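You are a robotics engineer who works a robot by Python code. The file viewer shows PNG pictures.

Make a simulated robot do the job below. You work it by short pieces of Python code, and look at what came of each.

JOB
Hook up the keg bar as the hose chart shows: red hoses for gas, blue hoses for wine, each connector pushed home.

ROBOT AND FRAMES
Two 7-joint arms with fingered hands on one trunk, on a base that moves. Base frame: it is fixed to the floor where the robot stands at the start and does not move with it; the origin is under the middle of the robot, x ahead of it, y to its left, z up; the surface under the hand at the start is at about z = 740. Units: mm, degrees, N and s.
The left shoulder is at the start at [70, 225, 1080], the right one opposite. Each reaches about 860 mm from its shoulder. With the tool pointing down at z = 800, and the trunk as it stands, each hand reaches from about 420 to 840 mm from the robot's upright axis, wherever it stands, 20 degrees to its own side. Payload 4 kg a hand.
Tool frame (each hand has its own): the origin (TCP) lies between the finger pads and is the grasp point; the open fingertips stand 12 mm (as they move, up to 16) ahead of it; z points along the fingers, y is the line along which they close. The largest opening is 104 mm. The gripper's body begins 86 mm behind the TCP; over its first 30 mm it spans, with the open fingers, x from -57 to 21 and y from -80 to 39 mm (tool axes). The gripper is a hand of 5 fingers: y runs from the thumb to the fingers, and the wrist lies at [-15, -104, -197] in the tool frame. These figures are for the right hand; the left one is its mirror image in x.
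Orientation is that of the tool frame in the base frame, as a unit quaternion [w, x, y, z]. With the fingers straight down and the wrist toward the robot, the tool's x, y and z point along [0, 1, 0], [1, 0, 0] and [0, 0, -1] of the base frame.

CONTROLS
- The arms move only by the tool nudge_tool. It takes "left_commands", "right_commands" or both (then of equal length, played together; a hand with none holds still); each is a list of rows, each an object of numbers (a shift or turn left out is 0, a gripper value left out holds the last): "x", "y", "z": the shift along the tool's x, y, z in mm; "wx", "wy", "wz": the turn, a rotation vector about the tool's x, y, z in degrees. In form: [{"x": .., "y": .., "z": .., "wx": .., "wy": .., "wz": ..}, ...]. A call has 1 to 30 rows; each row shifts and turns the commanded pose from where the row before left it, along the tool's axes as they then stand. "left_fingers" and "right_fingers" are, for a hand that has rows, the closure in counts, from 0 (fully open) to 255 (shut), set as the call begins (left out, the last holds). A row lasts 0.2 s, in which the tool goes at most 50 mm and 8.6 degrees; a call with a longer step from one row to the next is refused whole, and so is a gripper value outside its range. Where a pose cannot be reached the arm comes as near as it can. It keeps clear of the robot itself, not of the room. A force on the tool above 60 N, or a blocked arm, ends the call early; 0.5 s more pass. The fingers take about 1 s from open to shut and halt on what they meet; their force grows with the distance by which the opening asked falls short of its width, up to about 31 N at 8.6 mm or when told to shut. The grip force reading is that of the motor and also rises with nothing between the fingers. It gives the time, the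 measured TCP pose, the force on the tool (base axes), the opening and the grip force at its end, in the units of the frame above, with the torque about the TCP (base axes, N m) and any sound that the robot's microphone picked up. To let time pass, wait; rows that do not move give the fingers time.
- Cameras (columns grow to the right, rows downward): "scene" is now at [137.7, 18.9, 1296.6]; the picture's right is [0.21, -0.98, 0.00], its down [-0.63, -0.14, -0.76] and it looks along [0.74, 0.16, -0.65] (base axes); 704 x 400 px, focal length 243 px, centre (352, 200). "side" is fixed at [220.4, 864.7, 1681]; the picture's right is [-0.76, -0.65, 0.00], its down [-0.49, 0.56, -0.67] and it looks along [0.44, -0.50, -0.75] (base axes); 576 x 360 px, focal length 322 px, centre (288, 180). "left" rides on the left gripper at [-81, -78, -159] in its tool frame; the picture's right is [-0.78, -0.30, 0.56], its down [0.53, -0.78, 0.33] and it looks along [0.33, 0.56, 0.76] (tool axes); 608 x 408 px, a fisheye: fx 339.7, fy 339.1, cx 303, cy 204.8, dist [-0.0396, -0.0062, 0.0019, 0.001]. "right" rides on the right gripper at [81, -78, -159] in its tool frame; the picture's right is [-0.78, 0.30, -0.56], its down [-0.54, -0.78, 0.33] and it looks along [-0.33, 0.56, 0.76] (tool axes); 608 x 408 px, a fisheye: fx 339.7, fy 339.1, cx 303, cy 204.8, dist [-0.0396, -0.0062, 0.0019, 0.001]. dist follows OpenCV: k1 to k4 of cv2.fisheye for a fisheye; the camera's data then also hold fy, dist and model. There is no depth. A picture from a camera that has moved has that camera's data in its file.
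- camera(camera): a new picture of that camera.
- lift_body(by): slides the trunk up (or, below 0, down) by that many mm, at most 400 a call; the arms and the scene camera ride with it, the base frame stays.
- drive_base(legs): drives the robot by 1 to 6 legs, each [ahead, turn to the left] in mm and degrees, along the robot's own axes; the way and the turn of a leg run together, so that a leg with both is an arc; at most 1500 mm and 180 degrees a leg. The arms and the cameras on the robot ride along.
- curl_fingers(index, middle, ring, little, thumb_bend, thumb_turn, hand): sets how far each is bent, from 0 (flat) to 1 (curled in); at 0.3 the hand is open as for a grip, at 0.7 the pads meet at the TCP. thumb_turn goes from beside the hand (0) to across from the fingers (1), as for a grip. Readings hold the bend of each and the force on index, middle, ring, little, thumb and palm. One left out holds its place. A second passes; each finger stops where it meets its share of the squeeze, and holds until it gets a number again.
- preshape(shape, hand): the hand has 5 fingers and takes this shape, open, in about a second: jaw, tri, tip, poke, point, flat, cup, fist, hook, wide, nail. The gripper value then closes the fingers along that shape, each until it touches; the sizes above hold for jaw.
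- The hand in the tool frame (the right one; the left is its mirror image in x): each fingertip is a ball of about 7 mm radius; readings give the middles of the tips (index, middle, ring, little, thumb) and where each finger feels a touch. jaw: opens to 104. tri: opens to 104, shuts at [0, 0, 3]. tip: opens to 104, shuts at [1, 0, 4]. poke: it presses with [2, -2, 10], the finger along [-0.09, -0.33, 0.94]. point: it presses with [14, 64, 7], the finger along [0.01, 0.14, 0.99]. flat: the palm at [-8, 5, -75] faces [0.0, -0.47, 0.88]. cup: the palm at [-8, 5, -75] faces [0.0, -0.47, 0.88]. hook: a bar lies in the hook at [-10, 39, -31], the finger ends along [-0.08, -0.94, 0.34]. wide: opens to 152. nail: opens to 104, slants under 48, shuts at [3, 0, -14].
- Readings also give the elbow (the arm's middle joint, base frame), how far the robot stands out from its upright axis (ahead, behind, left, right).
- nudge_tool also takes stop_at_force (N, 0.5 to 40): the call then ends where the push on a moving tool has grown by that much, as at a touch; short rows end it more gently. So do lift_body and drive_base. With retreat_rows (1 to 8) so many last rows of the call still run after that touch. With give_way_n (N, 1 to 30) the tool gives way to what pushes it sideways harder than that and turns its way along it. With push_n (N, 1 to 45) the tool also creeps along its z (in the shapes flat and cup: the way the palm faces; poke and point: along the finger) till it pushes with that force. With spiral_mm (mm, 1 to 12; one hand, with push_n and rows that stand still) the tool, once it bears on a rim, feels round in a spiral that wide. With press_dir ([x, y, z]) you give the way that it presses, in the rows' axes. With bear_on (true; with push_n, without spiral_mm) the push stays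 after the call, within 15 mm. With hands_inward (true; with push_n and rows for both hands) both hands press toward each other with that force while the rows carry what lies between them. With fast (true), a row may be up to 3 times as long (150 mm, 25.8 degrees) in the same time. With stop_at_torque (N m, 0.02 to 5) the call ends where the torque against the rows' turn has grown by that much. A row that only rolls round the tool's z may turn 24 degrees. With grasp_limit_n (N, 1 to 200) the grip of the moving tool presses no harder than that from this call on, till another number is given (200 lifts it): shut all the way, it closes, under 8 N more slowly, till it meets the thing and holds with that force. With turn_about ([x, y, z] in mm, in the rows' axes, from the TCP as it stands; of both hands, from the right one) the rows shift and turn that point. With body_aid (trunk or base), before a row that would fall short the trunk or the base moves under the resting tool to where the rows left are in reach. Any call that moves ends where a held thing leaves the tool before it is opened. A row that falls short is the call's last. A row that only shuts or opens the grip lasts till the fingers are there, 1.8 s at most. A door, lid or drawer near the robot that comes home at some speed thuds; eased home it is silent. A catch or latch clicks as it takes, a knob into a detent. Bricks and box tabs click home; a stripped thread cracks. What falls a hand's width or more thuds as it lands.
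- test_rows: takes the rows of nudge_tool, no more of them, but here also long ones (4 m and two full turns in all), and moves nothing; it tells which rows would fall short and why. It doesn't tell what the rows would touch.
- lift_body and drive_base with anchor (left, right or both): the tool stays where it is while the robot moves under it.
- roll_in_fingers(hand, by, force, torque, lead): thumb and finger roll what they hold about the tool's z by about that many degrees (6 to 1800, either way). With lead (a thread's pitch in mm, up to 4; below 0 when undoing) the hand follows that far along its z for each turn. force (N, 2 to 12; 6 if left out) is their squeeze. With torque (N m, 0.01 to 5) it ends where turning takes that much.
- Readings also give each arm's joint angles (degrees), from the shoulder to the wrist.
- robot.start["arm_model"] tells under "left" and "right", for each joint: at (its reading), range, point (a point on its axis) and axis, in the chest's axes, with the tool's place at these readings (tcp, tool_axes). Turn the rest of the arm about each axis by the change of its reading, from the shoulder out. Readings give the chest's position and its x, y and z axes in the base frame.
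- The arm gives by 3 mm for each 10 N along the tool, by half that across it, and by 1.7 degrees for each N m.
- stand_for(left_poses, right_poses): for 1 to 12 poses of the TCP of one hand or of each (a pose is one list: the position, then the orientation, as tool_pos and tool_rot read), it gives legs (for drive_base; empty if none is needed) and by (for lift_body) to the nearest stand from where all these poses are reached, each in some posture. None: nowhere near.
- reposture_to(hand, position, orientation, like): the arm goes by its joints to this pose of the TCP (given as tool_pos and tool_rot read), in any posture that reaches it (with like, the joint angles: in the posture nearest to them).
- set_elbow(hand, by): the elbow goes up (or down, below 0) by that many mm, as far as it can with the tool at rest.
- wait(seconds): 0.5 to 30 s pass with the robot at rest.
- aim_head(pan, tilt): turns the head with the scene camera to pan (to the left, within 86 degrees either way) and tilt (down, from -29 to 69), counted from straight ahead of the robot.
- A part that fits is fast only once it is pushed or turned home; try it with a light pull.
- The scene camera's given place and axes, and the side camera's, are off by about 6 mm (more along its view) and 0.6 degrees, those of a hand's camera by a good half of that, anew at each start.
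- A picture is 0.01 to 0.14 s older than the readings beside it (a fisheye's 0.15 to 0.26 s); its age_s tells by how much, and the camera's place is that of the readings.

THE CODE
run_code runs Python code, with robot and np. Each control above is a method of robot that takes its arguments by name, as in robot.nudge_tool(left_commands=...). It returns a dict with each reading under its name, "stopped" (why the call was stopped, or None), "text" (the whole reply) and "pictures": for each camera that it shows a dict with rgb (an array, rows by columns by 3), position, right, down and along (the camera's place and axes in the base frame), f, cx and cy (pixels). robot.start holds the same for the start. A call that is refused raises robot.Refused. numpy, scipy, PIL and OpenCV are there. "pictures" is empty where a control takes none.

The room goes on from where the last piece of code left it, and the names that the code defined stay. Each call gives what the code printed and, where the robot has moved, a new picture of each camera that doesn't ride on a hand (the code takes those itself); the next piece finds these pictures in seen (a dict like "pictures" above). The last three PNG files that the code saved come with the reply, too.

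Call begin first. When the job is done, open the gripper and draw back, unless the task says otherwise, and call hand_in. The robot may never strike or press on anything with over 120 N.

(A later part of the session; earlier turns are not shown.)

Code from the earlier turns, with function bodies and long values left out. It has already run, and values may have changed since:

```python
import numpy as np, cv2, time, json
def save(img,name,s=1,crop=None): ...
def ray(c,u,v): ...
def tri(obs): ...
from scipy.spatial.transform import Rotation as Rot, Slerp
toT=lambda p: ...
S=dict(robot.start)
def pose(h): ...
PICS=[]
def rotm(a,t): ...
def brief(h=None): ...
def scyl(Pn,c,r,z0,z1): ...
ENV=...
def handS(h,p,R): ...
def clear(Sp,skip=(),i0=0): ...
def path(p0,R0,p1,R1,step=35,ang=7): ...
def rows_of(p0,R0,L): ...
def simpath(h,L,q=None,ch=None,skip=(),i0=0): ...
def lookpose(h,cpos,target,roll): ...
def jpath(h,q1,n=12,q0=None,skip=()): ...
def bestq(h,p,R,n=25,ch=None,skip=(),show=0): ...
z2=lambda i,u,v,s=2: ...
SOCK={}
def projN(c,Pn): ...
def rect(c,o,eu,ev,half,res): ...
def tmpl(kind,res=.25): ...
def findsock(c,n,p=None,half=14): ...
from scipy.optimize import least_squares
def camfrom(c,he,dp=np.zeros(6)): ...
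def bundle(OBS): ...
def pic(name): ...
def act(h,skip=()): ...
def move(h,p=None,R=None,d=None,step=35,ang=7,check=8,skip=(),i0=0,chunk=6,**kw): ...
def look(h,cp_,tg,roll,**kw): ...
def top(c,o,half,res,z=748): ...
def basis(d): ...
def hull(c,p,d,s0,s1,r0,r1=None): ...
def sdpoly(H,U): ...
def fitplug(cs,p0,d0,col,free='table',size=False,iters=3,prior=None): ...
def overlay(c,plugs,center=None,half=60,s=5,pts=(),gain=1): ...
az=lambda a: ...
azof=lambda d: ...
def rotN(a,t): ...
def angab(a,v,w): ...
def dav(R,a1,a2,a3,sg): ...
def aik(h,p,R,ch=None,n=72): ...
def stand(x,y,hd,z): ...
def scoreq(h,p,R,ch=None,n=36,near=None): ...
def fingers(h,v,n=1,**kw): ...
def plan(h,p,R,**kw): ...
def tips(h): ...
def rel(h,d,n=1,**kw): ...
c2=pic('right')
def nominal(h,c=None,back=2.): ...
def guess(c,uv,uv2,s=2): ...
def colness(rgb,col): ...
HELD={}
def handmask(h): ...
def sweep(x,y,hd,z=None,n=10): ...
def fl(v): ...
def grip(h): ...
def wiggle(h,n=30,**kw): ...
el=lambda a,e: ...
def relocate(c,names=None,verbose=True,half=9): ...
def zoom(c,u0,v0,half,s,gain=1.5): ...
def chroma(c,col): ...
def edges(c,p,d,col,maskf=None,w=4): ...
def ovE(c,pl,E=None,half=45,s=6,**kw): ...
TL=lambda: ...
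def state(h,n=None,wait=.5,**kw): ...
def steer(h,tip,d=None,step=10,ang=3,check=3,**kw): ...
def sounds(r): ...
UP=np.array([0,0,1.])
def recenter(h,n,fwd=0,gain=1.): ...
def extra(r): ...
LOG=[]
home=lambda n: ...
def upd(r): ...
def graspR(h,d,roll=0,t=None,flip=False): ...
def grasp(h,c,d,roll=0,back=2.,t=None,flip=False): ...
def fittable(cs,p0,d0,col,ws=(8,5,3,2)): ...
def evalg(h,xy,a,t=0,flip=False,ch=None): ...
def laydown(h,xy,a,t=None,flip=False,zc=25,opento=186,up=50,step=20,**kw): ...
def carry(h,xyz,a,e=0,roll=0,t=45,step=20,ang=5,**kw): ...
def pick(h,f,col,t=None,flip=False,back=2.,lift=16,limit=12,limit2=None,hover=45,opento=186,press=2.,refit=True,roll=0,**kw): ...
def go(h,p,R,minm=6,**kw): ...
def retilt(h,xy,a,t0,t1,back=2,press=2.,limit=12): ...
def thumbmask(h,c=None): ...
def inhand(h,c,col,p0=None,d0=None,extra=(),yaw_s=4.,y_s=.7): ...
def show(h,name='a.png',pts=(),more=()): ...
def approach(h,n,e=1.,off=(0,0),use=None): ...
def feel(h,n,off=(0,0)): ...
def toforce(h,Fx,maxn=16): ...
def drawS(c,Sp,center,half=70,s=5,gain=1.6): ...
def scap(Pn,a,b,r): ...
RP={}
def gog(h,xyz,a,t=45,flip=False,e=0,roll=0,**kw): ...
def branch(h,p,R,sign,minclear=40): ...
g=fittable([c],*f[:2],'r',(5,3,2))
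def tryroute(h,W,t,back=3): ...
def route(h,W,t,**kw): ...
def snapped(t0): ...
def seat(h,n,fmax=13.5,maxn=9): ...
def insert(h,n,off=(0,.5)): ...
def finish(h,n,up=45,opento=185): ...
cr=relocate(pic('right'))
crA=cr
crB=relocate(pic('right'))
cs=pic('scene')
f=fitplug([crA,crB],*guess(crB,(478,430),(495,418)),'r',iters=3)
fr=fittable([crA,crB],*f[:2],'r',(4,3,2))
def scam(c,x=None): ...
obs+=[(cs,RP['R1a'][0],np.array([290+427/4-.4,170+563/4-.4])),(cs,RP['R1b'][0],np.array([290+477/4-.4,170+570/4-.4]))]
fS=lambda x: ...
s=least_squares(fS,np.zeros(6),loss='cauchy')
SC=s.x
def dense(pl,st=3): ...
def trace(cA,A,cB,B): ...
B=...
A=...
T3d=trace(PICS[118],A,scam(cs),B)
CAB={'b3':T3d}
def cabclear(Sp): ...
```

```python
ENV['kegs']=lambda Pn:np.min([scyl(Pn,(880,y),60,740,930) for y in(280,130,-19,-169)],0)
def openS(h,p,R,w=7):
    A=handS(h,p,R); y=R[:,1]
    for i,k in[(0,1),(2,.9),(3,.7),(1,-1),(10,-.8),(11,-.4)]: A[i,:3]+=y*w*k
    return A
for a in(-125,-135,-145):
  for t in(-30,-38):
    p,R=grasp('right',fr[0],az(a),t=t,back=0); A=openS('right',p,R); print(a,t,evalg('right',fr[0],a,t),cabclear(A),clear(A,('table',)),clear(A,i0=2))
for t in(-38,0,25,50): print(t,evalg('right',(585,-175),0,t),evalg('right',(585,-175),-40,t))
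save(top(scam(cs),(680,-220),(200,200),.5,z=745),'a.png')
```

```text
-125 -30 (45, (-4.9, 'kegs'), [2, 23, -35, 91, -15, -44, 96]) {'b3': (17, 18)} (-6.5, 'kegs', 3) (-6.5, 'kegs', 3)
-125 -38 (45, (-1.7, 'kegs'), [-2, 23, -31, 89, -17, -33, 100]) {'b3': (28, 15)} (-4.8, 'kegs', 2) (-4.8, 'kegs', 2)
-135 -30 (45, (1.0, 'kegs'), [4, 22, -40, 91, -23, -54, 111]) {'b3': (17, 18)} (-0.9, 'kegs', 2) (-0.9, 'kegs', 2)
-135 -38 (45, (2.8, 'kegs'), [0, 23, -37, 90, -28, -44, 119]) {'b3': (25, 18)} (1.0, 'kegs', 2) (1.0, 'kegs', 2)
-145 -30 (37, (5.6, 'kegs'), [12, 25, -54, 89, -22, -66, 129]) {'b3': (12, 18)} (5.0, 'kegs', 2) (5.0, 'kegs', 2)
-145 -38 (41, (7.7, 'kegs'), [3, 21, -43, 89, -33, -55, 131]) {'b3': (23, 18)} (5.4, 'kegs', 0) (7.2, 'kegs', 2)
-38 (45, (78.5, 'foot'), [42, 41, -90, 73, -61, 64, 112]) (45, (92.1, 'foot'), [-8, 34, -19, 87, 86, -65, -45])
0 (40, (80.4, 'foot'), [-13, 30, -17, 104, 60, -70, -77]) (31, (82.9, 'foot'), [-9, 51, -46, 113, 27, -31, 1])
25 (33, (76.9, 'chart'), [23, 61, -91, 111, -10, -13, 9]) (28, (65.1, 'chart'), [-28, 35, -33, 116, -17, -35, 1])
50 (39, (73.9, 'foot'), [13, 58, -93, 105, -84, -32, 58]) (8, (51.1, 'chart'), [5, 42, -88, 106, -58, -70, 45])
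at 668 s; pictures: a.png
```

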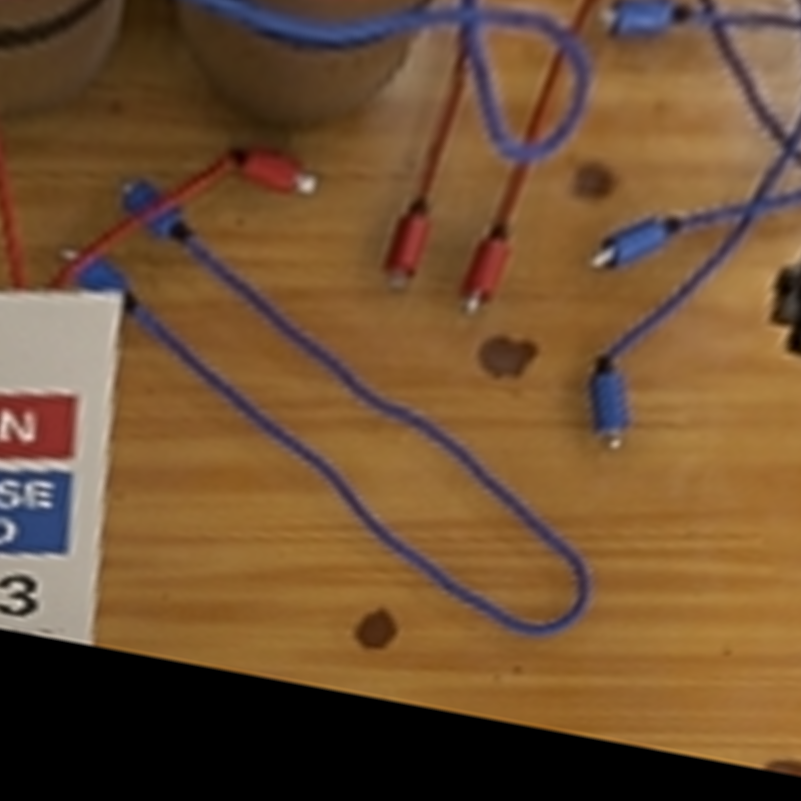

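```python
gog('right',(650,-300,880),-60,15)
gog('right',(660,-240,810),-120,-20)
fingers('right',186,4)
p,R=grasp('right',fr[0]+[-2.5,1,0],az(-141),t=-27,back=0)
go('right',p+[-45,-10,35],R,stop_at_force=3); upd(robot.wait(seconds=.5)); c=pic('right'); save(c,'a.png',2)
g=fittable([c],*fr[:2],'r',(5,3,2)); print(g[0],azof(g[1]),g[2],len(g[3][0])); save(ovE(c,g,g[3][0]),'b.png')
```

```text
at [ 648. -295.  886.] q [-26, 13, 14, 132, 27, -70, -37] el [ 240. -302. 1001.] ((134.6, 'table', 0), (248.8, 'table', 23))
straight {'ok': True, 'clear': (61.6, 'table', 0), 'self': -111, 'pair': 475, 'margin': 1, 'q': array([-23.1, -22. ,  22.1, 121.4,   9.3, -54. ,   1.3])} joint 22.63253995845639 [-29.3  10.2   0.1 121.4  -0.4 -51.1  45.3] ((61.5, 'table', 0), 49, 507)
at [ 660. -239.  814.] q [-30, 10, 0, 122, 0, -51, 45] el [ 217. -281. 1003.] ((62.1, 'table', 0), (192.9, 'chart', 20))
straight {'ok': True, 'clear': (34.4, 'table', 0), 'self': -95, 'pair': 450, 'margin': 5, 'q': array([-16.2, -17.7,   1.4, 104.5, -31. , -44.4,  61. ])} joint 39.49409009329406 [ -1.5  25.2 -40.3 104.5 -24.1 -68.6 112.3] ((34.4, 'table', 0), 42, 448)
Traceback (most recent call last):
  File "code92", line 6, in <module>
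    go('right',p+[-45,-10,35],R,stop_at_force=3); upd(robot.wait(seconds=.5)); c=pic('right'); save(c,'a.png',2)
    ~~^^^^^^^^^^^^^^^^^^^^^^^^^^^^^^^^^^^^^^^^^^
  File "code58", line 9, in go
    if q is None or j[0][0]<45 or j[1]<20 or j[2]<60: raise Exception('no safe way')
                                                      ^^^^^^^^^^^^^^^^^^^^^^^^^^^^^^
Exception: no safe way
at 674 s; pictures: scene, side
```

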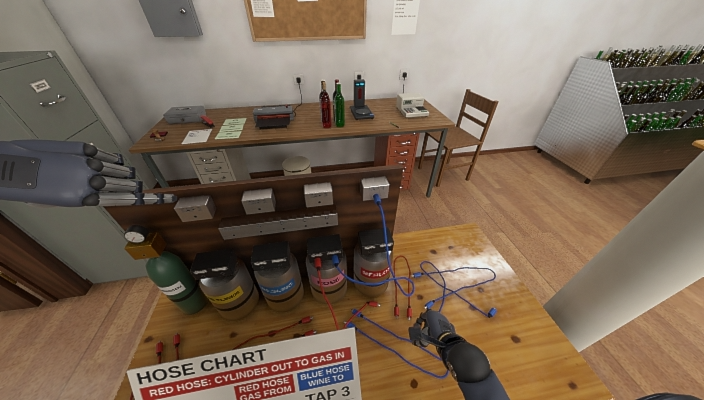

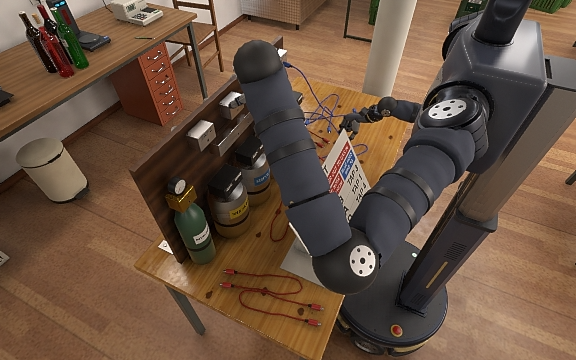

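```python
upd(robot.set_elbow(hand='right',by=60)); brief('right')
plan('right',p+[-45,-10,35],R)
go('right',p+[-45,-10,35],R,stop_at_force=3); upd(robot.wait(seconds=.5)); c=pic('right'); save(c,'a.png',2)
g=fittable([c],*fr[:2],'r',(5,3,2)); print(g[0],azof(g[1]),g[2],len(g[3][0])); save(ovE(c,g,g[3][0]),'b.png')
```

```text
right p [ 659.6 -240.9  813.6] F [0.1 0.5 0.4] gap 25.6 ff [0.0, 0.0, 0.1, 0.0, 0.1, 0.0] q [-20, 44, -27, 121, -11, -55, 92] el [ 296. -450. 1064.]
right plan {'ok': True, 'clear': (34.4, 'table', 0), 'self': 32, 'pair': 450, 'margin': 26, 'q': array([ -7.5,  17.1, -29.9, 104.4, -27.4, -64. , 102.1])} best (39.5955619026513, array([ -1.5,  25.1, -40.3, 104.4, -24.1, -68.5, 112.3]))
at [ 747. -162.  786.] q [-7, 17, -30, 104, -27, -65, 102] el [ 341. -312.  978.] ((34.7, 'table', 0), (74.3, 'chart', 20))
[ 794.5 -155.6  747.9] -110.46819495073788 0.247570641707122 66
at 682 s; pictures: scene, side, a.png, b.png
```

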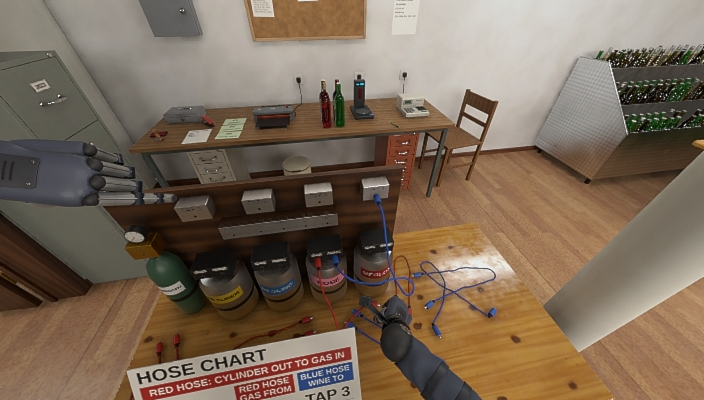

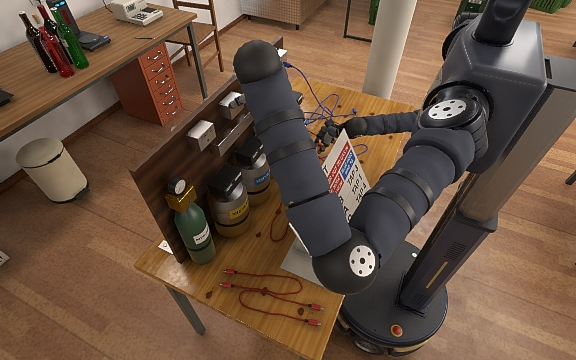

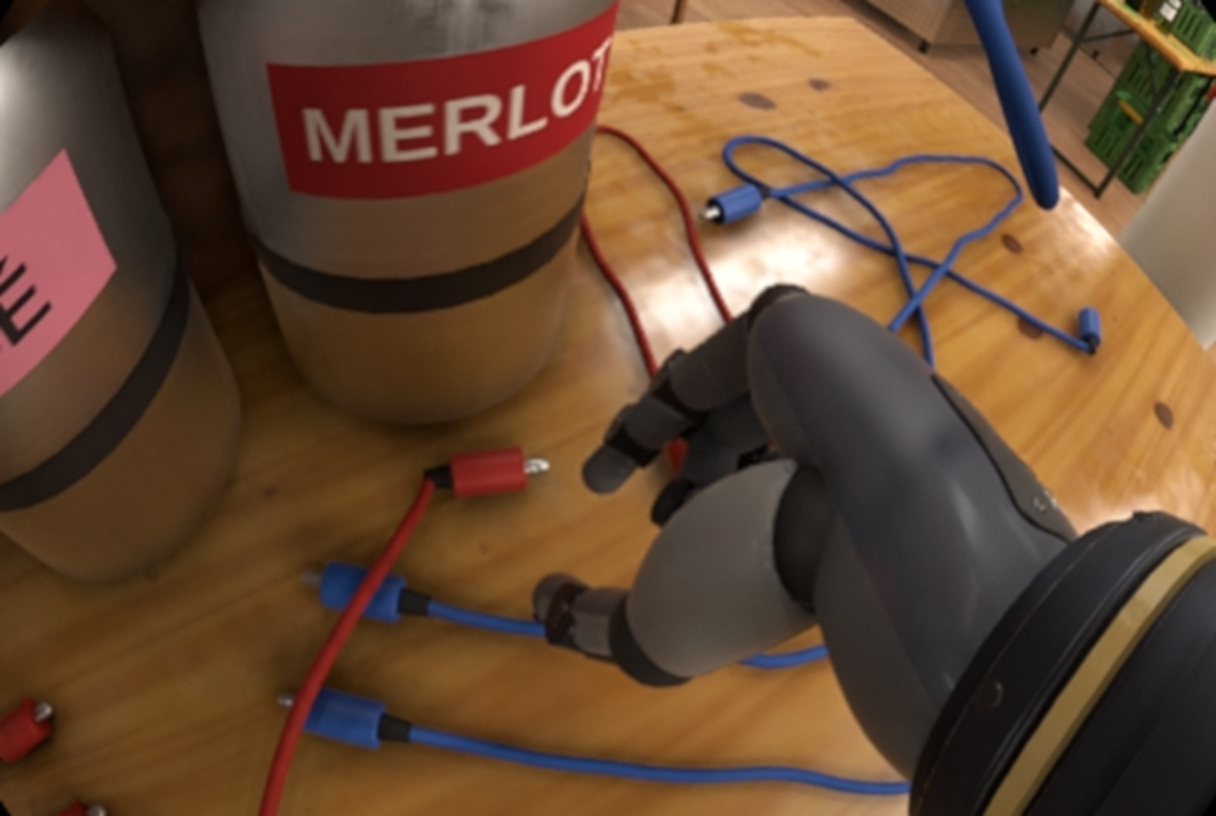

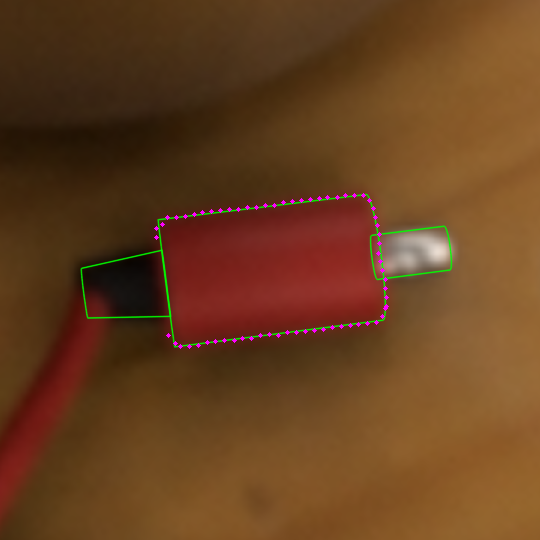

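```python
h='right'; p,R=grasp(h,g[0]+[-2,1,0],az(-140),t=-27,back=0); tp,Rt=c['tool']
r=upd(robot.nudge_tool(right_commands=rows_of(tp,Rt,path(tp,Rt,p+[0,0,19],R,8,4)),stop_at_force=3)); print(r['stopped'],pose(h)[0],p)
if not r['stopped']:
    r=rel(h,(0,0,-23),8,stop_at_force=3); print(r['stopped'],pose(h)[0],toT(S['right_force']),S['right_finger forces'])
c=pic(h); save(overlay(c,[g],half=70,s=5),'a.png')
```

```text
None [ 791.3 -157.7  771.2] [ 791.3 -155.6  751. ]
stopped in row 8 (right hand): the force on the tool changed by as much as was asked; the commanded pose now lies on the row's line, as far along as the tool got [ 791.8 -156.4  753.3] [ 0.1 -0.   0.8] [0.0, 0.1, 0.0, 0.1, 0.5, 0.0]
at 686 s; pictures: scene, side, a.png
```

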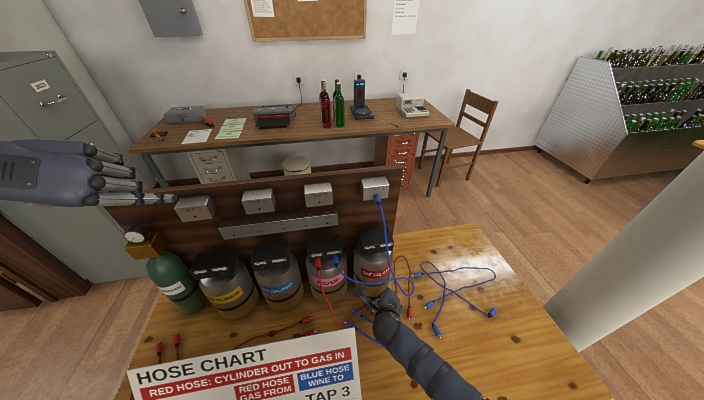

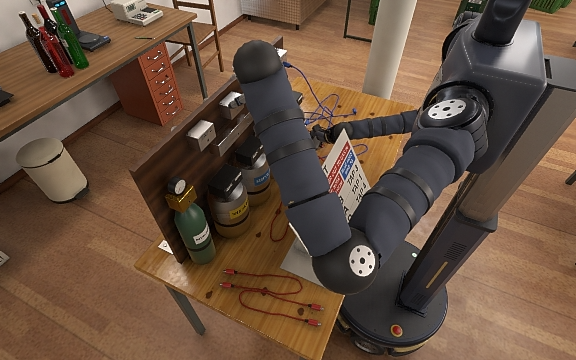

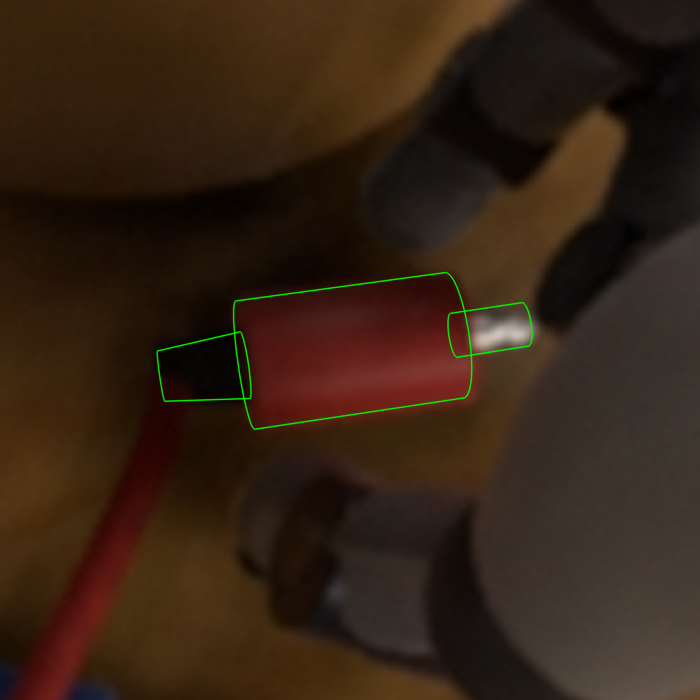

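```python
tp,Rt=pose(h); R1=rotm(UP,np.radians(12))@Rt
r=upd(robot.nudge_tool(right_commands=rows_of(tp,Rt,path(tp,Rt,tp+[-2.5,2.5,0],R1,3,3)),stop_at_force=4)); print(r['stopped'])
rel(h,(0,0,-1.5),2); fingers(h,255,8,grasp_limit_n=12); grip(h); c3=pic(h)
rel(h,(-8,0,14),2); upd(robot.wait(seconds=.5)); grip(h); c=pic(h); HELD[h]=dict(col='r')
n_=lambda c:(c['tool'][0]+3.5*c['tool'][1][:,2],az(-128))
save(np.hstack([overlay(c_,[n_(c_)],half=50,s=5,gain=1.5) for c_ in(c3,c)]),'a.png')
```

```text
None
right t 690.7 gap 9.0 [10.7, 0.0, 0.0, 0.1, 13.3, 0.1] tips [[0.9, 9.6, 4.0], [-7.4, -3.3, -57.4], [0.6, -15.8, 3.0]] touch [[0.0, 4.5, 4.7], None, None, None, [-0.6, -11.5, 5.9]]
right t 692.0 gap 8.0 [4.9, 0.0, 0.0, 0.0, 5.0, 0.1] tips [[1.5, 10.1, 4.1], [-7.8, -2.6, -58.2], [-0.5, -15.7, 3.0]] touch [[-0.9, 4.9, 5.3], None, None, None, [1.3, -11.1, 5.4]]
at 692 s; pictures: scene, side, a.png
```

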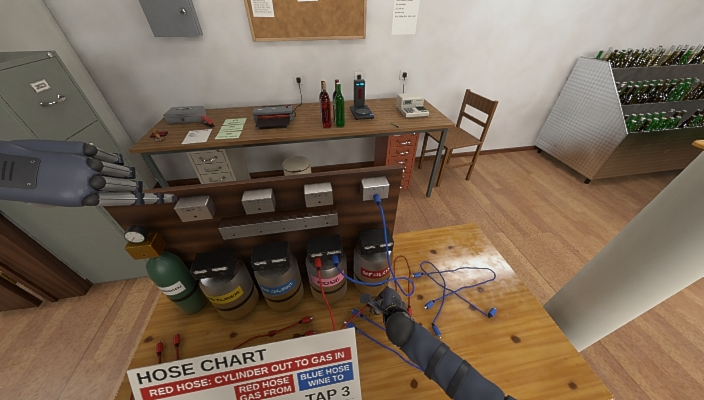

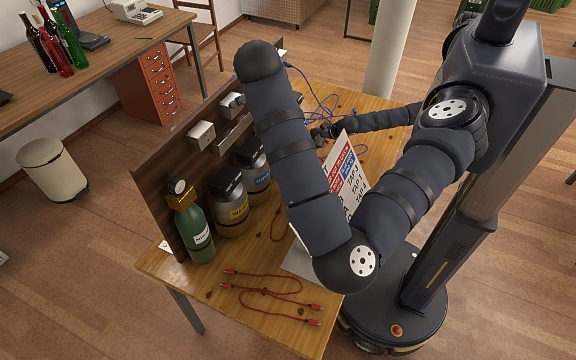

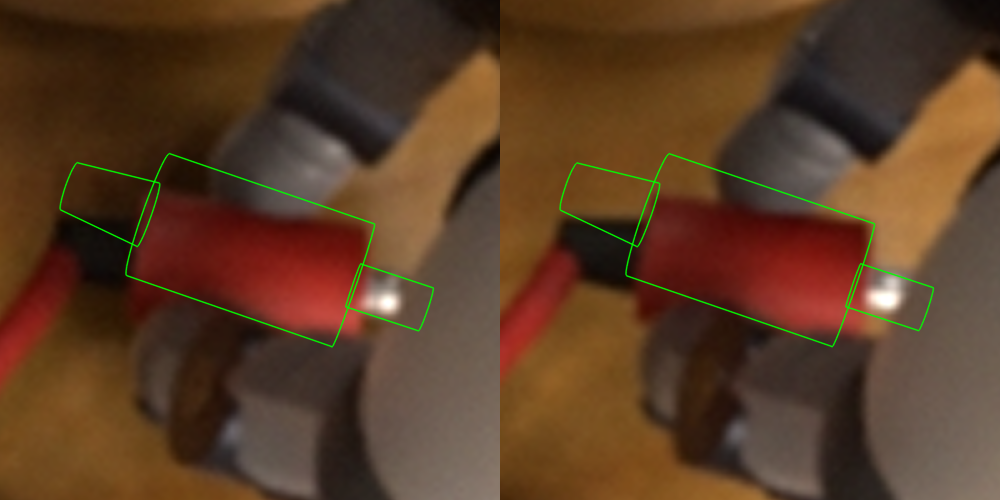

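```python
fingers(h,255,1,grasp_limit_n=9)
carry(h,(720,-175,775),-120,t=-27,step=20,check=5)
p1,R1=grasp(h,(600,-185,765),az(-25),t=-27,back=0); plan(h,p1,R1)
move(h,p1,R1,step=25,ang=7); grip(h); brief(h)
q=None; pr=pose(h)
for t in(0,25,52):
    p,R=grasp(h,(600,-185,748),az(-25),t=t,back=0); s=simpath(h,path(*pr,p,R),q=q,i0=2); q=s['q']; pr=(p,R); print(t,s)
c=pic(h); save(c,'a.png',2)
```

```text
at [ 720. -174.  779.] gap 9.1 ff 4.2 q [-9, 33, -34, 108, -13, -48, 93] (143.4, 'chart', 20)
right plan {'ok': True, 'clear': (16.6, 'table', 0), 'self': 100, 'pair': 493, 'margin': 1, 'q': array([  75. ,   44.3, -145.4,   92.5,   11.8,   21.9,   69.7])} best (45.0, array([  1.6,  43.3, -32.7,  92.5,  86.3, -62.8, -48.7]))
STOP stopped in row 6 (right hand): the held thing left the tool; the commanded pose is now the measured one
right t 697.5 gap 0.0 [0.1, 0.1, 0.0, 0.0, 0.0, 0.0] tips [[2.4, 4.5, 3.9], [-9.2, -3.9, -47.9], [-0.2, -8.6, 3.5]] touch [[-0.6, 5.1, 5.5], None, None, None, [1.2, -9.1, 5.9]]
right p [ 628.2 -185.   769.7] F [ 0.6 -0.5  0.3] gap 0.0 ff [0.1, 0.1, 0.0, 0.0, 0.0, 0.0] q [68, 52, -135, 96, 35, 12, 55] el [ 555. -477. 1206.]
0 {'ok': True, 'clear': (16.5, 'table', 2), 'self': 74, 'pair': 587, 'margin': 16, 'q': array([  48.1,   58.3, -112. ,  107.4,   14.2,  -13. ,   32.3])}
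25 {'ok': True, 'clear': (13.9, 'table', 2), 'self': 22, 'pair': 591, 'margin': 31, 'q': array([ 16.8,  57.8, -86.2, 113.3, -28.6, -33.6,  40.1])}
52 {'ok': True, 'clear': (7.8, 'table', 2), 'self': 9, 'pair': 603, 'margin': 31, 'q': array([  3. ,  49.3, -83.2, 105.6, -66.4, -52.1,  45.7])}
at 698 s; pictures: scene, side, a.png
```

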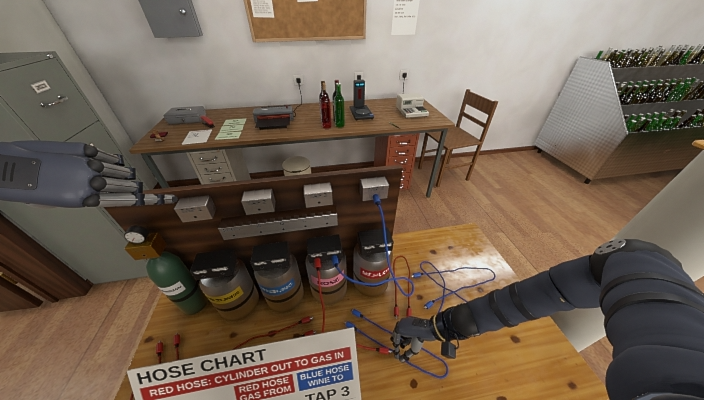

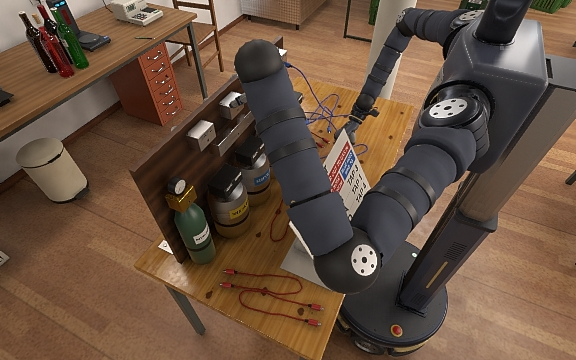

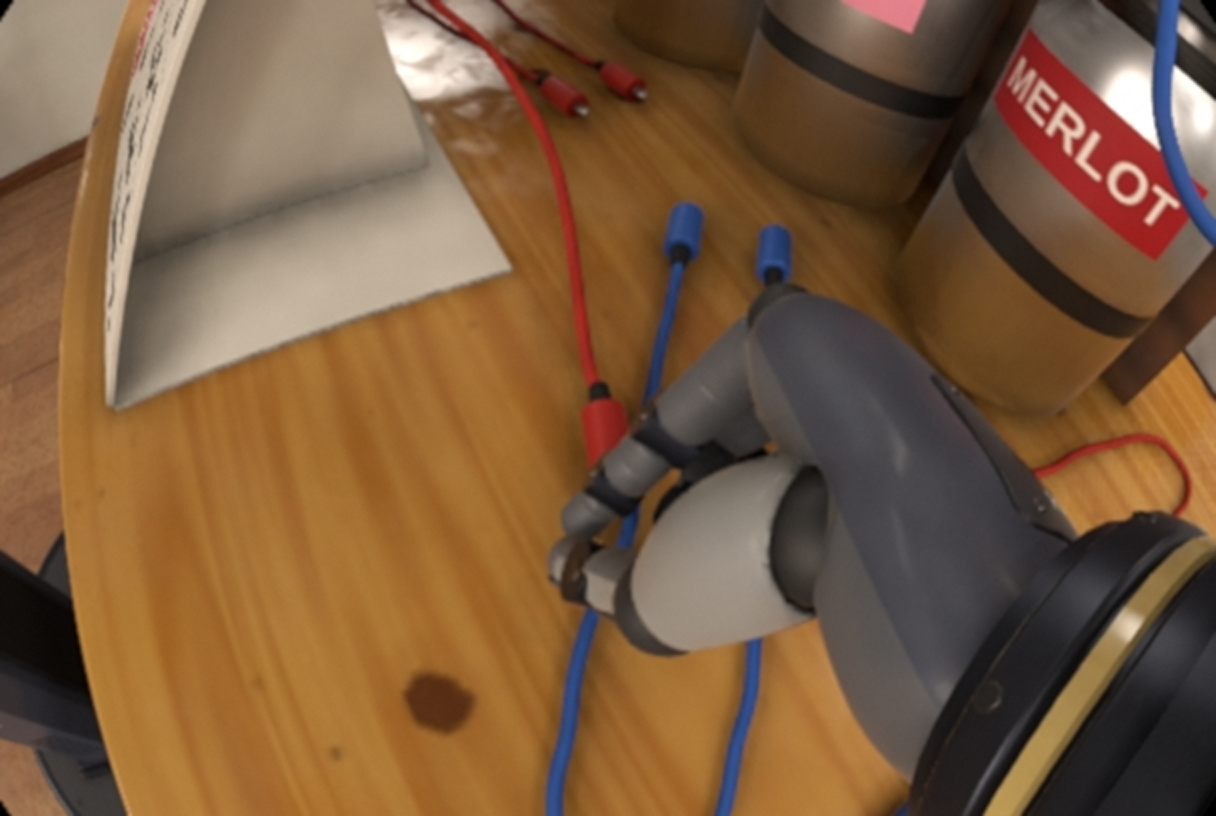

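```python
HELD.pop(h,None); fingers(h,186,4)
move(h,d=(0,-30,60)); 
p,R=grasp(h,(645,-175,830),az(-85),t=0); go(h,p,R)
upd(robot.wait(seconds=1)); c=pic(h); save(c,'a.png',2); save(top(c,(660,-150),(70,70),.2),'b.png')
```

```text
at [ 644. -173.  831.] q [42, 55, -99, 126, -3, -68, 92] el [ 499. -484. 1144.] ((48.8, 'chart', 18), (166.6, 'chart', 20))
at 705 s; pictures: scene, side, a.png, b.png
```

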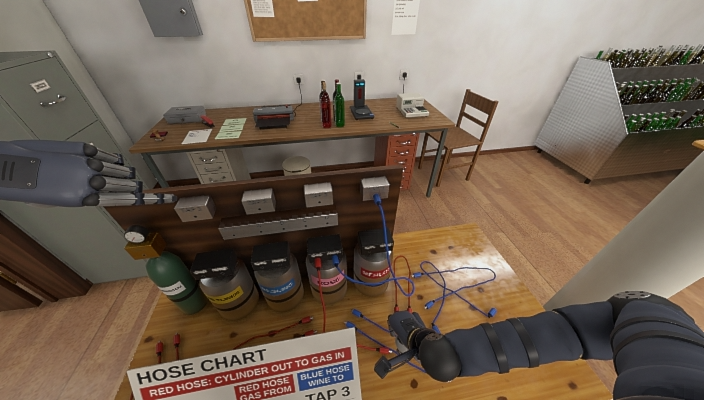

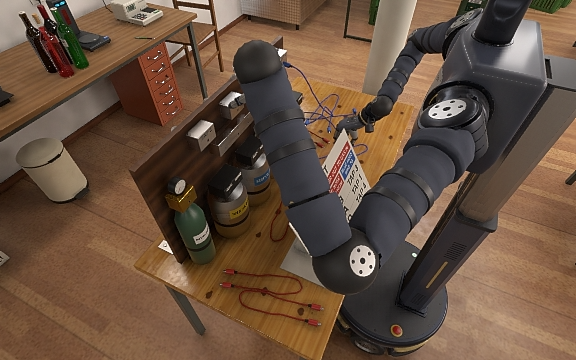

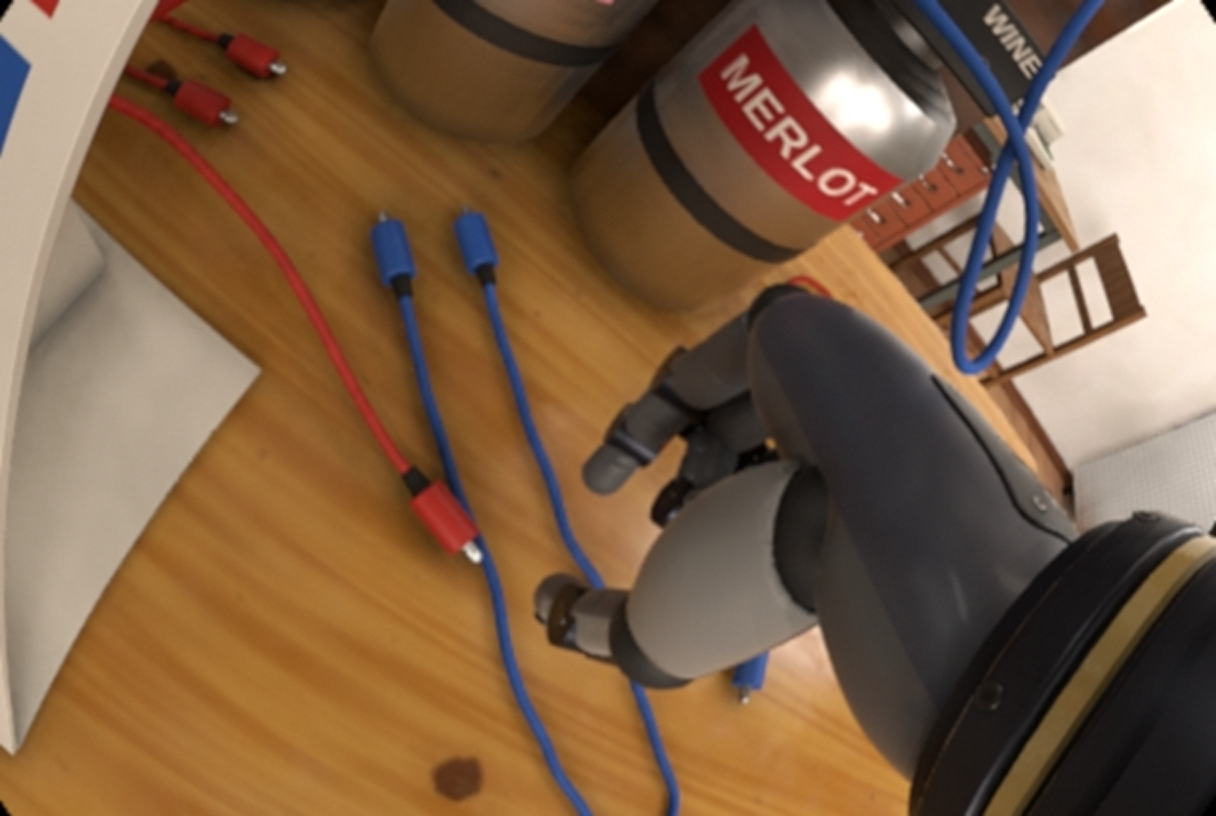

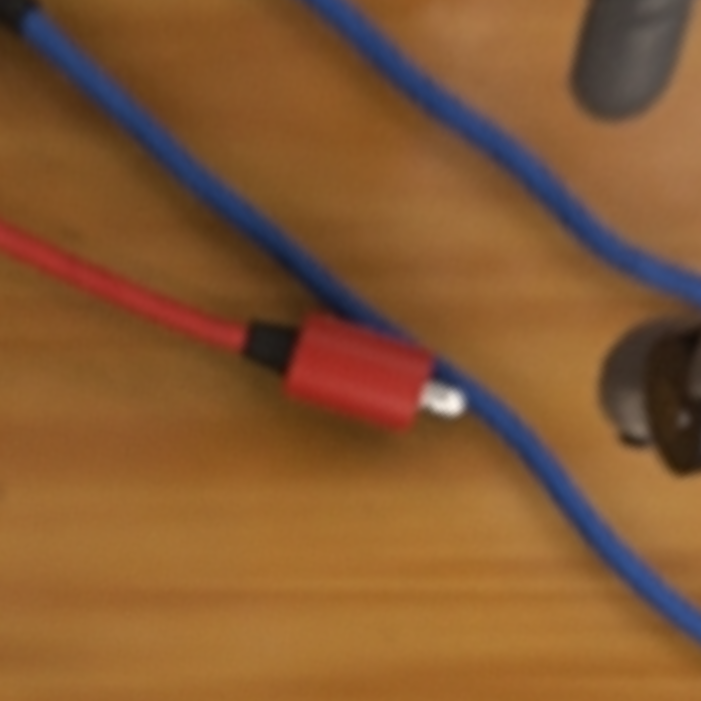

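```python
f=fitplug([c],(655.5,-152,748),az(-106),'r',iters=2); g=fittable([c],*f[:2],'r',(4,3,2)); print(g[0],azof(g[1]),g[2])
p,R=grasp(h,g[0],g[1],t=-5,back=4); print(plan(h,p+[0,0,20],R,i0=2)['clear'],clear(openS(h,p-R[:,1]*35,R),('table',)))
move(h,p+[0,0,22],R,step=15); upd(robot.wait(seconds=.5)); c1=pic(h); tp,Rt=c1['tool']
r=upd(robot.nudge_tool(right_commands=rows_of(tp,Rt,path(tp,Rt,p+[0,0,6.5],R,4,4)),stop_at_force=3)); print(r['stopped'],pose(h)[0],p)
r=rel(h,-R[:,1]*36,9,stop_at_force=4); print(r['stopped']); c2=pic(h)
r=rel(h,(0,0,-10),4,stop_at_force=3); print(r['stopped'],pose(h)[0]); upd(robot.wait(seconds=.5)); c3=pic(h)
n_=lambda c:(c['tool'][0]+3.5*c['tool'][1][:,2]+4*g[1],g[1])
save(np.hstack([overlay(c1,[g],half=50,s=4,gain=1.3)]+[overlay(c_,[n_(c_)],half=50,s=4,gain=1.3) for c_ in(c2,c3)]),'a.png')
```

```text
[ 655.5 -151.6  747.9] -108.37828379779528 0.3828506513699613
right plan {'ok': True, 'clear': (-19.9, 'chart', 18), 'self': 73, 'pair': 457, 'margin': 21, 'q': array([ 32.7,  42.2, -93.9, 112.8,  -6.3, -78.2, 112.8])} best (31.202944293986207, array([ 35.8,  42. , -97.6, 112.8,  -5.4, -78.4, 115.3]))
(-19.9, 'chart', 18) (-11.4, 'chart', 18)
Traceback (most recent call last):
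  File "code98", line 4, in <module>
    move(h,p+[0,0,22],R,step=15); upd(robot.wait(seconds=.5)); c1=pic(h); tp,Rt=c1['tool']
    ~~~~^^^^^^^^^^^^^^^^^^^^^^^^
  File "code13", line 25, in move
    if s['clear'][0]<check: raise Exception('clearance at row %d %s'%(i,s))
                            ^^^^^^^^^^^^^^^^^^^^^^^^^^^^^^^^^^^^^^^^^^^^^^^
Exception: clearance at row 0 {'ok': True, 'clear': (-19.9, 'chart', 18), 'self': 73, 'pair': 457, 'margin': 20, 'q': array([ 32.8,  42.3, -93.9, 113.2,  -6.2, -78.4, 112.7])}
at 705 s; pictures: none, as the robot has not moved
```

```python
p,R=grasp(h,g[0],g[1],t=-22,back=4); print(plan(h,p+[0,0,20],R,i0=2)['clear'],clear(openS(h,p-R[:,1]*35,R),('table',)),clear(openS(h,p,R),('table',)))
move(h,p+[0,0,22],R,step=15); upd(robot.wait(seconds=.5)); c1=pic(h); tp,Rt=c1['tool']
r=upd(robot.nudge_tool(right_commands=rows_of(tp,Rt,path(tp,Rt,p+[0,0,6.5],R,4,4)),stop_at_force=3)); print(r['stopped'],pose(h)[0],p)
r=rel(h,-R[:,1]*36+g[1]*0,9,stop_at_force=4); print(r['stopped']); c2=pic(h)
r=rel(h,(0,0,-10),4,stop_at_force=3); print(r['stopped'],pose(h)[0]); upd(robot.wait(seconds=.5)); c3=pic(h)
n_=lambda c:(c['tool'][0]+3.5*c['tool'][1][:,2]+4*g[1],g[1])
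save(np.hstack([overlay(c1,[g],half=50,s=4,gain=1.3)]+[overlay(c_,[n_(c_)],half=50,s=4,gain=1.3) for c_ in(c2,c3)]),'a.png')
```

```text
right plan {'ok': True, 'clear': (30.9, 'chart', 18), 'self': 68, 'pair': 463, 'margin': 20, 'q': array([ 27.3,  50.2, -91.8, 112.7, -18.9, -58.7, 127.8])} best (31.324129788972527, array([  35.5,   49.6, -102. ,  112.7,  -18.6,  -60.5,  134. ]))
(30.9, 'chart', 18) (29.1, 'chart', 18) (29.7, 'chart', 18)
None [ 657.4 -148.7  756.6] [ 656.4 -149.   751.1]
None
stopped in row 4 (right hand): the force on the tool changed by as much as was asked; the commanded pose now lies on the row's line, as far along as the tool got [ 624.6 -138.1  752.6]
at 713 s; pictures: scene, side, a.png
```

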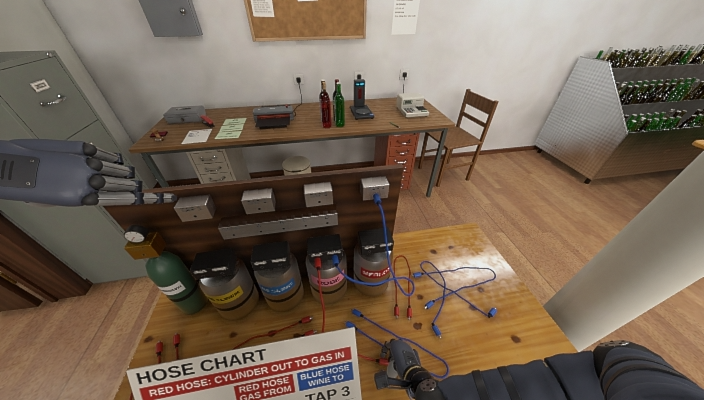

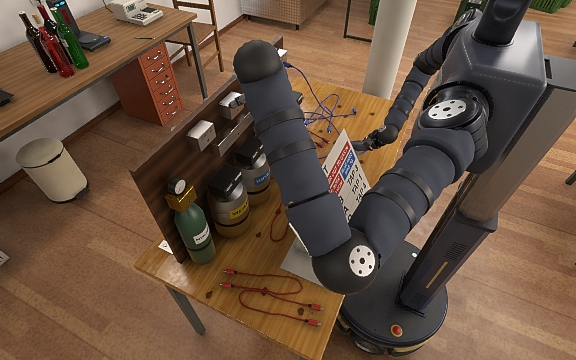

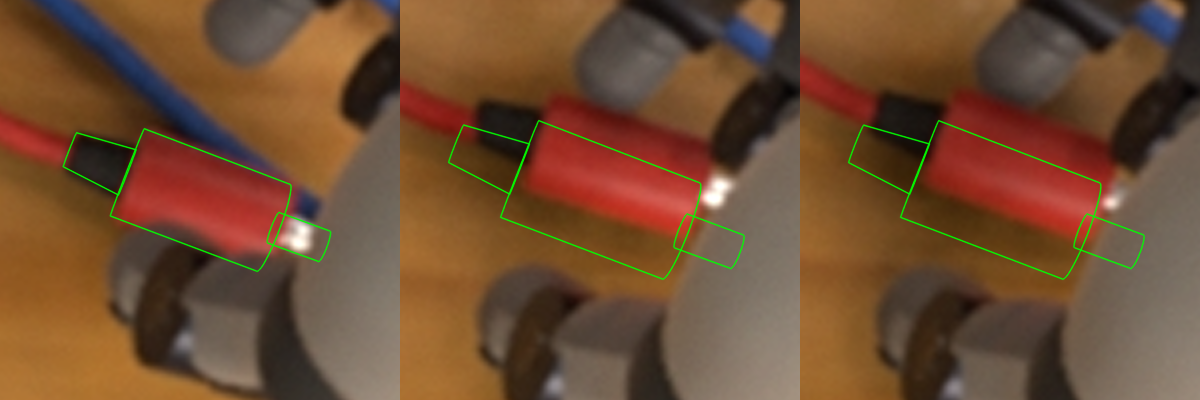

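```python
import inspect
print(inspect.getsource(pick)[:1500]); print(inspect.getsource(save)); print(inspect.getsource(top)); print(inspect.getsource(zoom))
h='right'
rel(h,(0,0,-2),2); fingers(h,255,8,grasp_limit_n=12)
print('closed',pose(h)[0],toT(S[h+'_force']),S[h+'_finger_gap'],S[h+'_finger forces'])
HELD[h]=dict(col='r')
rel(h,(0,0,14),2); upd(robot.wait(seconds=.5)); c=pic(h); grip(h); save(c['rgb'],'a.png',2)
```

```text
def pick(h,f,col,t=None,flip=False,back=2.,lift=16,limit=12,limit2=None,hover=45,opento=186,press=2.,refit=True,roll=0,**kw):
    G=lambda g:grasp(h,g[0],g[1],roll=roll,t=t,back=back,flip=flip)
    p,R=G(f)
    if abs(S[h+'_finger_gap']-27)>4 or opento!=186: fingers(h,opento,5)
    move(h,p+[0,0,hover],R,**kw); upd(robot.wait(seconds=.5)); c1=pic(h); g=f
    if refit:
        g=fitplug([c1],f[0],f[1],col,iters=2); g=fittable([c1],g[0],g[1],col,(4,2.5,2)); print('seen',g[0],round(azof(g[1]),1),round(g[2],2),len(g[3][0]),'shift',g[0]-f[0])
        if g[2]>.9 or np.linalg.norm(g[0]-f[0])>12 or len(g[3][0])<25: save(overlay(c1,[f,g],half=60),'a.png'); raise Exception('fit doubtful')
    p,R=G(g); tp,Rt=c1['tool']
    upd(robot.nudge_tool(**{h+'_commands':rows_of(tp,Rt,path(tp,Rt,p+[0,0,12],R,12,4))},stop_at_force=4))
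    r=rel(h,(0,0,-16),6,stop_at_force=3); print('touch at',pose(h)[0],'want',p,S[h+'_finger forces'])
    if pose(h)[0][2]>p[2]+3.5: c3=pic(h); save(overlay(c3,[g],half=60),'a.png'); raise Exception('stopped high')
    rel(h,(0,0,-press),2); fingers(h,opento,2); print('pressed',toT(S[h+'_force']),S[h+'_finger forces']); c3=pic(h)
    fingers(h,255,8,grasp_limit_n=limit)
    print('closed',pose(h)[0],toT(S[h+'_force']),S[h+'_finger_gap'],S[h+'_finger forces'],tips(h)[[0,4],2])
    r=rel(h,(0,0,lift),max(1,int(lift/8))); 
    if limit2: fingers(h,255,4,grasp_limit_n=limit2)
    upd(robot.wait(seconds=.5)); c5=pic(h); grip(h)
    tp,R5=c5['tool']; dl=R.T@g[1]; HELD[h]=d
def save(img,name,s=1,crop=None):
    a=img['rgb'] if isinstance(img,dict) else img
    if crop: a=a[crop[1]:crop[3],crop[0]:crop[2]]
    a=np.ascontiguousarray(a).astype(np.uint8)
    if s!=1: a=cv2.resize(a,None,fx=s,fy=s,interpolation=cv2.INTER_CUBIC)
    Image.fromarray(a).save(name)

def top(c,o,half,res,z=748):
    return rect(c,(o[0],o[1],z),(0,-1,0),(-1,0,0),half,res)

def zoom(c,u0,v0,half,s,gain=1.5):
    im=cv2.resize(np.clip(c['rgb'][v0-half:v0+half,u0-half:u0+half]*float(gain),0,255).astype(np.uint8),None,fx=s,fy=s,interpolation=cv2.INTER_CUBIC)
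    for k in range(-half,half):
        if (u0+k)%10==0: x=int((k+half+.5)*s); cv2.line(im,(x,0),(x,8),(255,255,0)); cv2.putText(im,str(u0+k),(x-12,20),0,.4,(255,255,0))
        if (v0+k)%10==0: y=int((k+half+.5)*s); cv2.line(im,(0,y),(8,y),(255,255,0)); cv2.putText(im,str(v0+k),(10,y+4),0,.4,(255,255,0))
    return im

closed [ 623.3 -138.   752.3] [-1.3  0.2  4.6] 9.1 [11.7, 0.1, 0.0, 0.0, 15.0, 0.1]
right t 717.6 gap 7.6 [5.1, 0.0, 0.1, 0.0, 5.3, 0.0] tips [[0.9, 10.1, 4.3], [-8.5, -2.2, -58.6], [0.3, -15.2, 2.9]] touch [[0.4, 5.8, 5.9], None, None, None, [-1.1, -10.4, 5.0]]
at 718 s; pictures: scene, side, a.png
```

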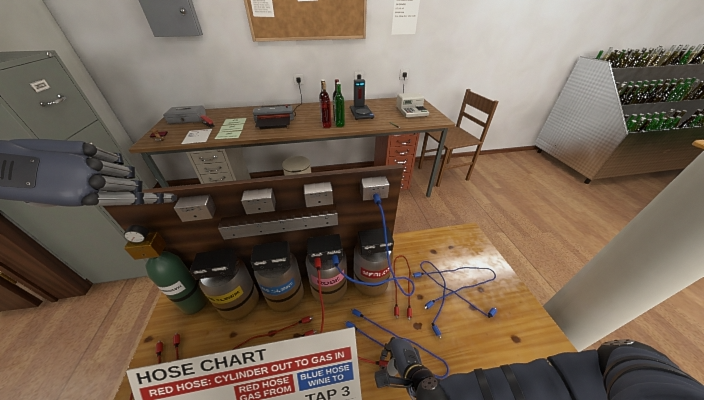

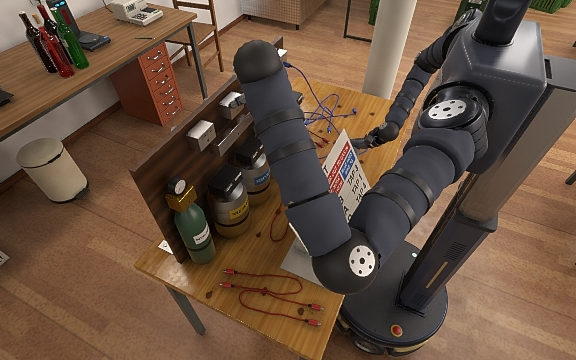

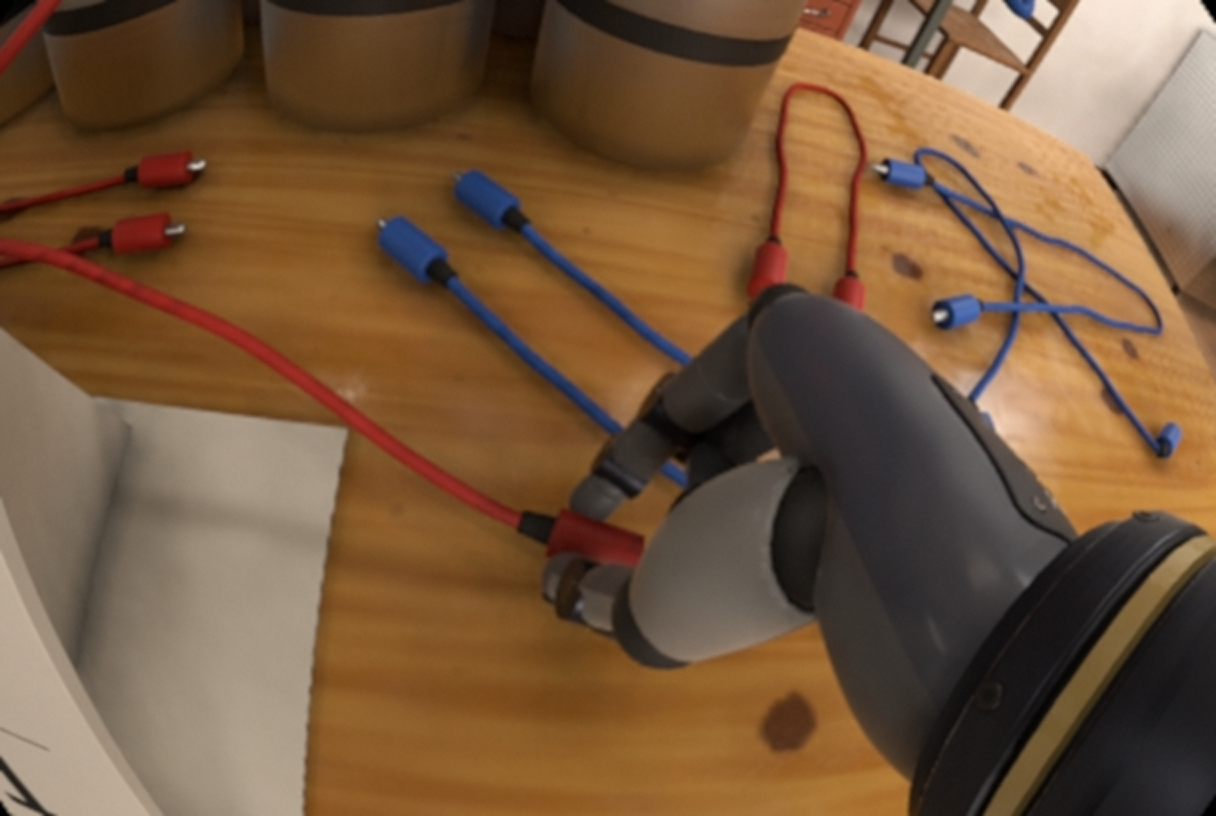

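```python
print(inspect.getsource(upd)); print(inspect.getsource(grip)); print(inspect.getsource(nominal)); print(type(LOG),len(LOG),LOG[-3:])
tp,R=c['tool']
pl=inhand(h,c,'r',tp+R@[0,-2,3.5]+4.5*az(-108),az(-108))
save(ovE(c,pl,HELD[h]['E'],gain=1.5),'a.png')
print([(k,v['S']['right_finger_gap'],round(v['S']['t'])) for k,v in (PICS.items() if isinstance(PICS,dict) else enumerate(PICS)) if 'S' in v][-60:])
```

```text
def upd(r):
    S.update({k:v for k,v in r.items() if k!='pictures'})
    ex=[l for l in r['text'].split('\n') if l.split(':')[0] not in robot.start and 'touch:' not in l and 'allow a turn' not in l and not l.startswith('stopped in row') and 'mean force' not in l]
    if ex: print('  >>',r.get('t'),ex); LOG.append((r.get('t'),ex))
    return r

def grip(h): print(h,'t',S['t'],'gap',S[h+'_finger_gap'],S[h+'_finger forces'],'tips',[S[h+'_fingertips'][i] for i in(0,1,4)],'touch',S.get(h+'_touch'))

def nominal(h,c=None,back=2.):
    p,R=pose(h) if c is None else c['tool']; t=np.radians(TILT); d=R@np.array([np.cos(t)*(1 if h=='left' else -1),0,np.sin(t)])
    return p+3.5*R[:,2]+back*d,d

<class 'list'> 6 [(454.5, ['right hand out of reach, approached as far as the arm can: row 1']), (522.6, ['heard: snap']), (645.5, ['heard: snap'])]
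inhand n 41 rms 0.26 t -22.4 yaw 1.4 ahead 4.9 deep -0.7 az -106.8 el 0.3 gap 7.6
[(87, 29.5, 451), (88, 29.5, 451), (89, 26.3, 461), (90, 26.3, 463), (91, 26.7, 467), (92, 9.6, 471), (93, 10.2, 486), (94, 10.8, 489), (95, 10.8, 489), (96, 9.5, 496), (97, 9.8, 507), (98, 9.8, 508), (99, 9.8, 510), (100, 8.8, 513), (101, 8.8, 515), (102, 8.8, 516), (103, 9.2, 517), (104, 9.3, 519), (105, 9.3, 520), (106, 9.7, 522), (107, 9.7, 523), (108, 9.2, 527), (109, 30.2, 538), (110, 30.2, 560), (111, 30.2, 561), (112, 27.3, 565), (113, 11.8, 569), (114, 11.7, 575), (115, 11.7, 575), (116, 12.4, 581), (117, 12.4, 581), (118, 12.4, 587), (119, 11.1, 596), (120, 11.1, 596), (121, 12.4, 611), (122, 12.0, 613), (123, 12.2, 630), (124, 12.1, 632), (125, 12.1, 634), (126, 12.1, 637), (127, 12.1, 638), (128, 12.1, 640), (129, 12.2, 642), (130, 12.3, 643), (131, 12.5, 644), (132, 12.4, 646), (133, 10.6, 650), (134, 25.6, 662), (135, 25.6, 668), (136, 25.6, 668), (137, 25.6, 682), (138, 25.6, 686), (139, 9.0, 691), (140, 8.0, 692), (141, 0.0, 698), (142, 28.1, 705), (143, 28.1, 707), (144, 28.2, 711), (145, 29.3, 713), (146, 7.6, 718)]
at 718 s; pictures: a.png
```

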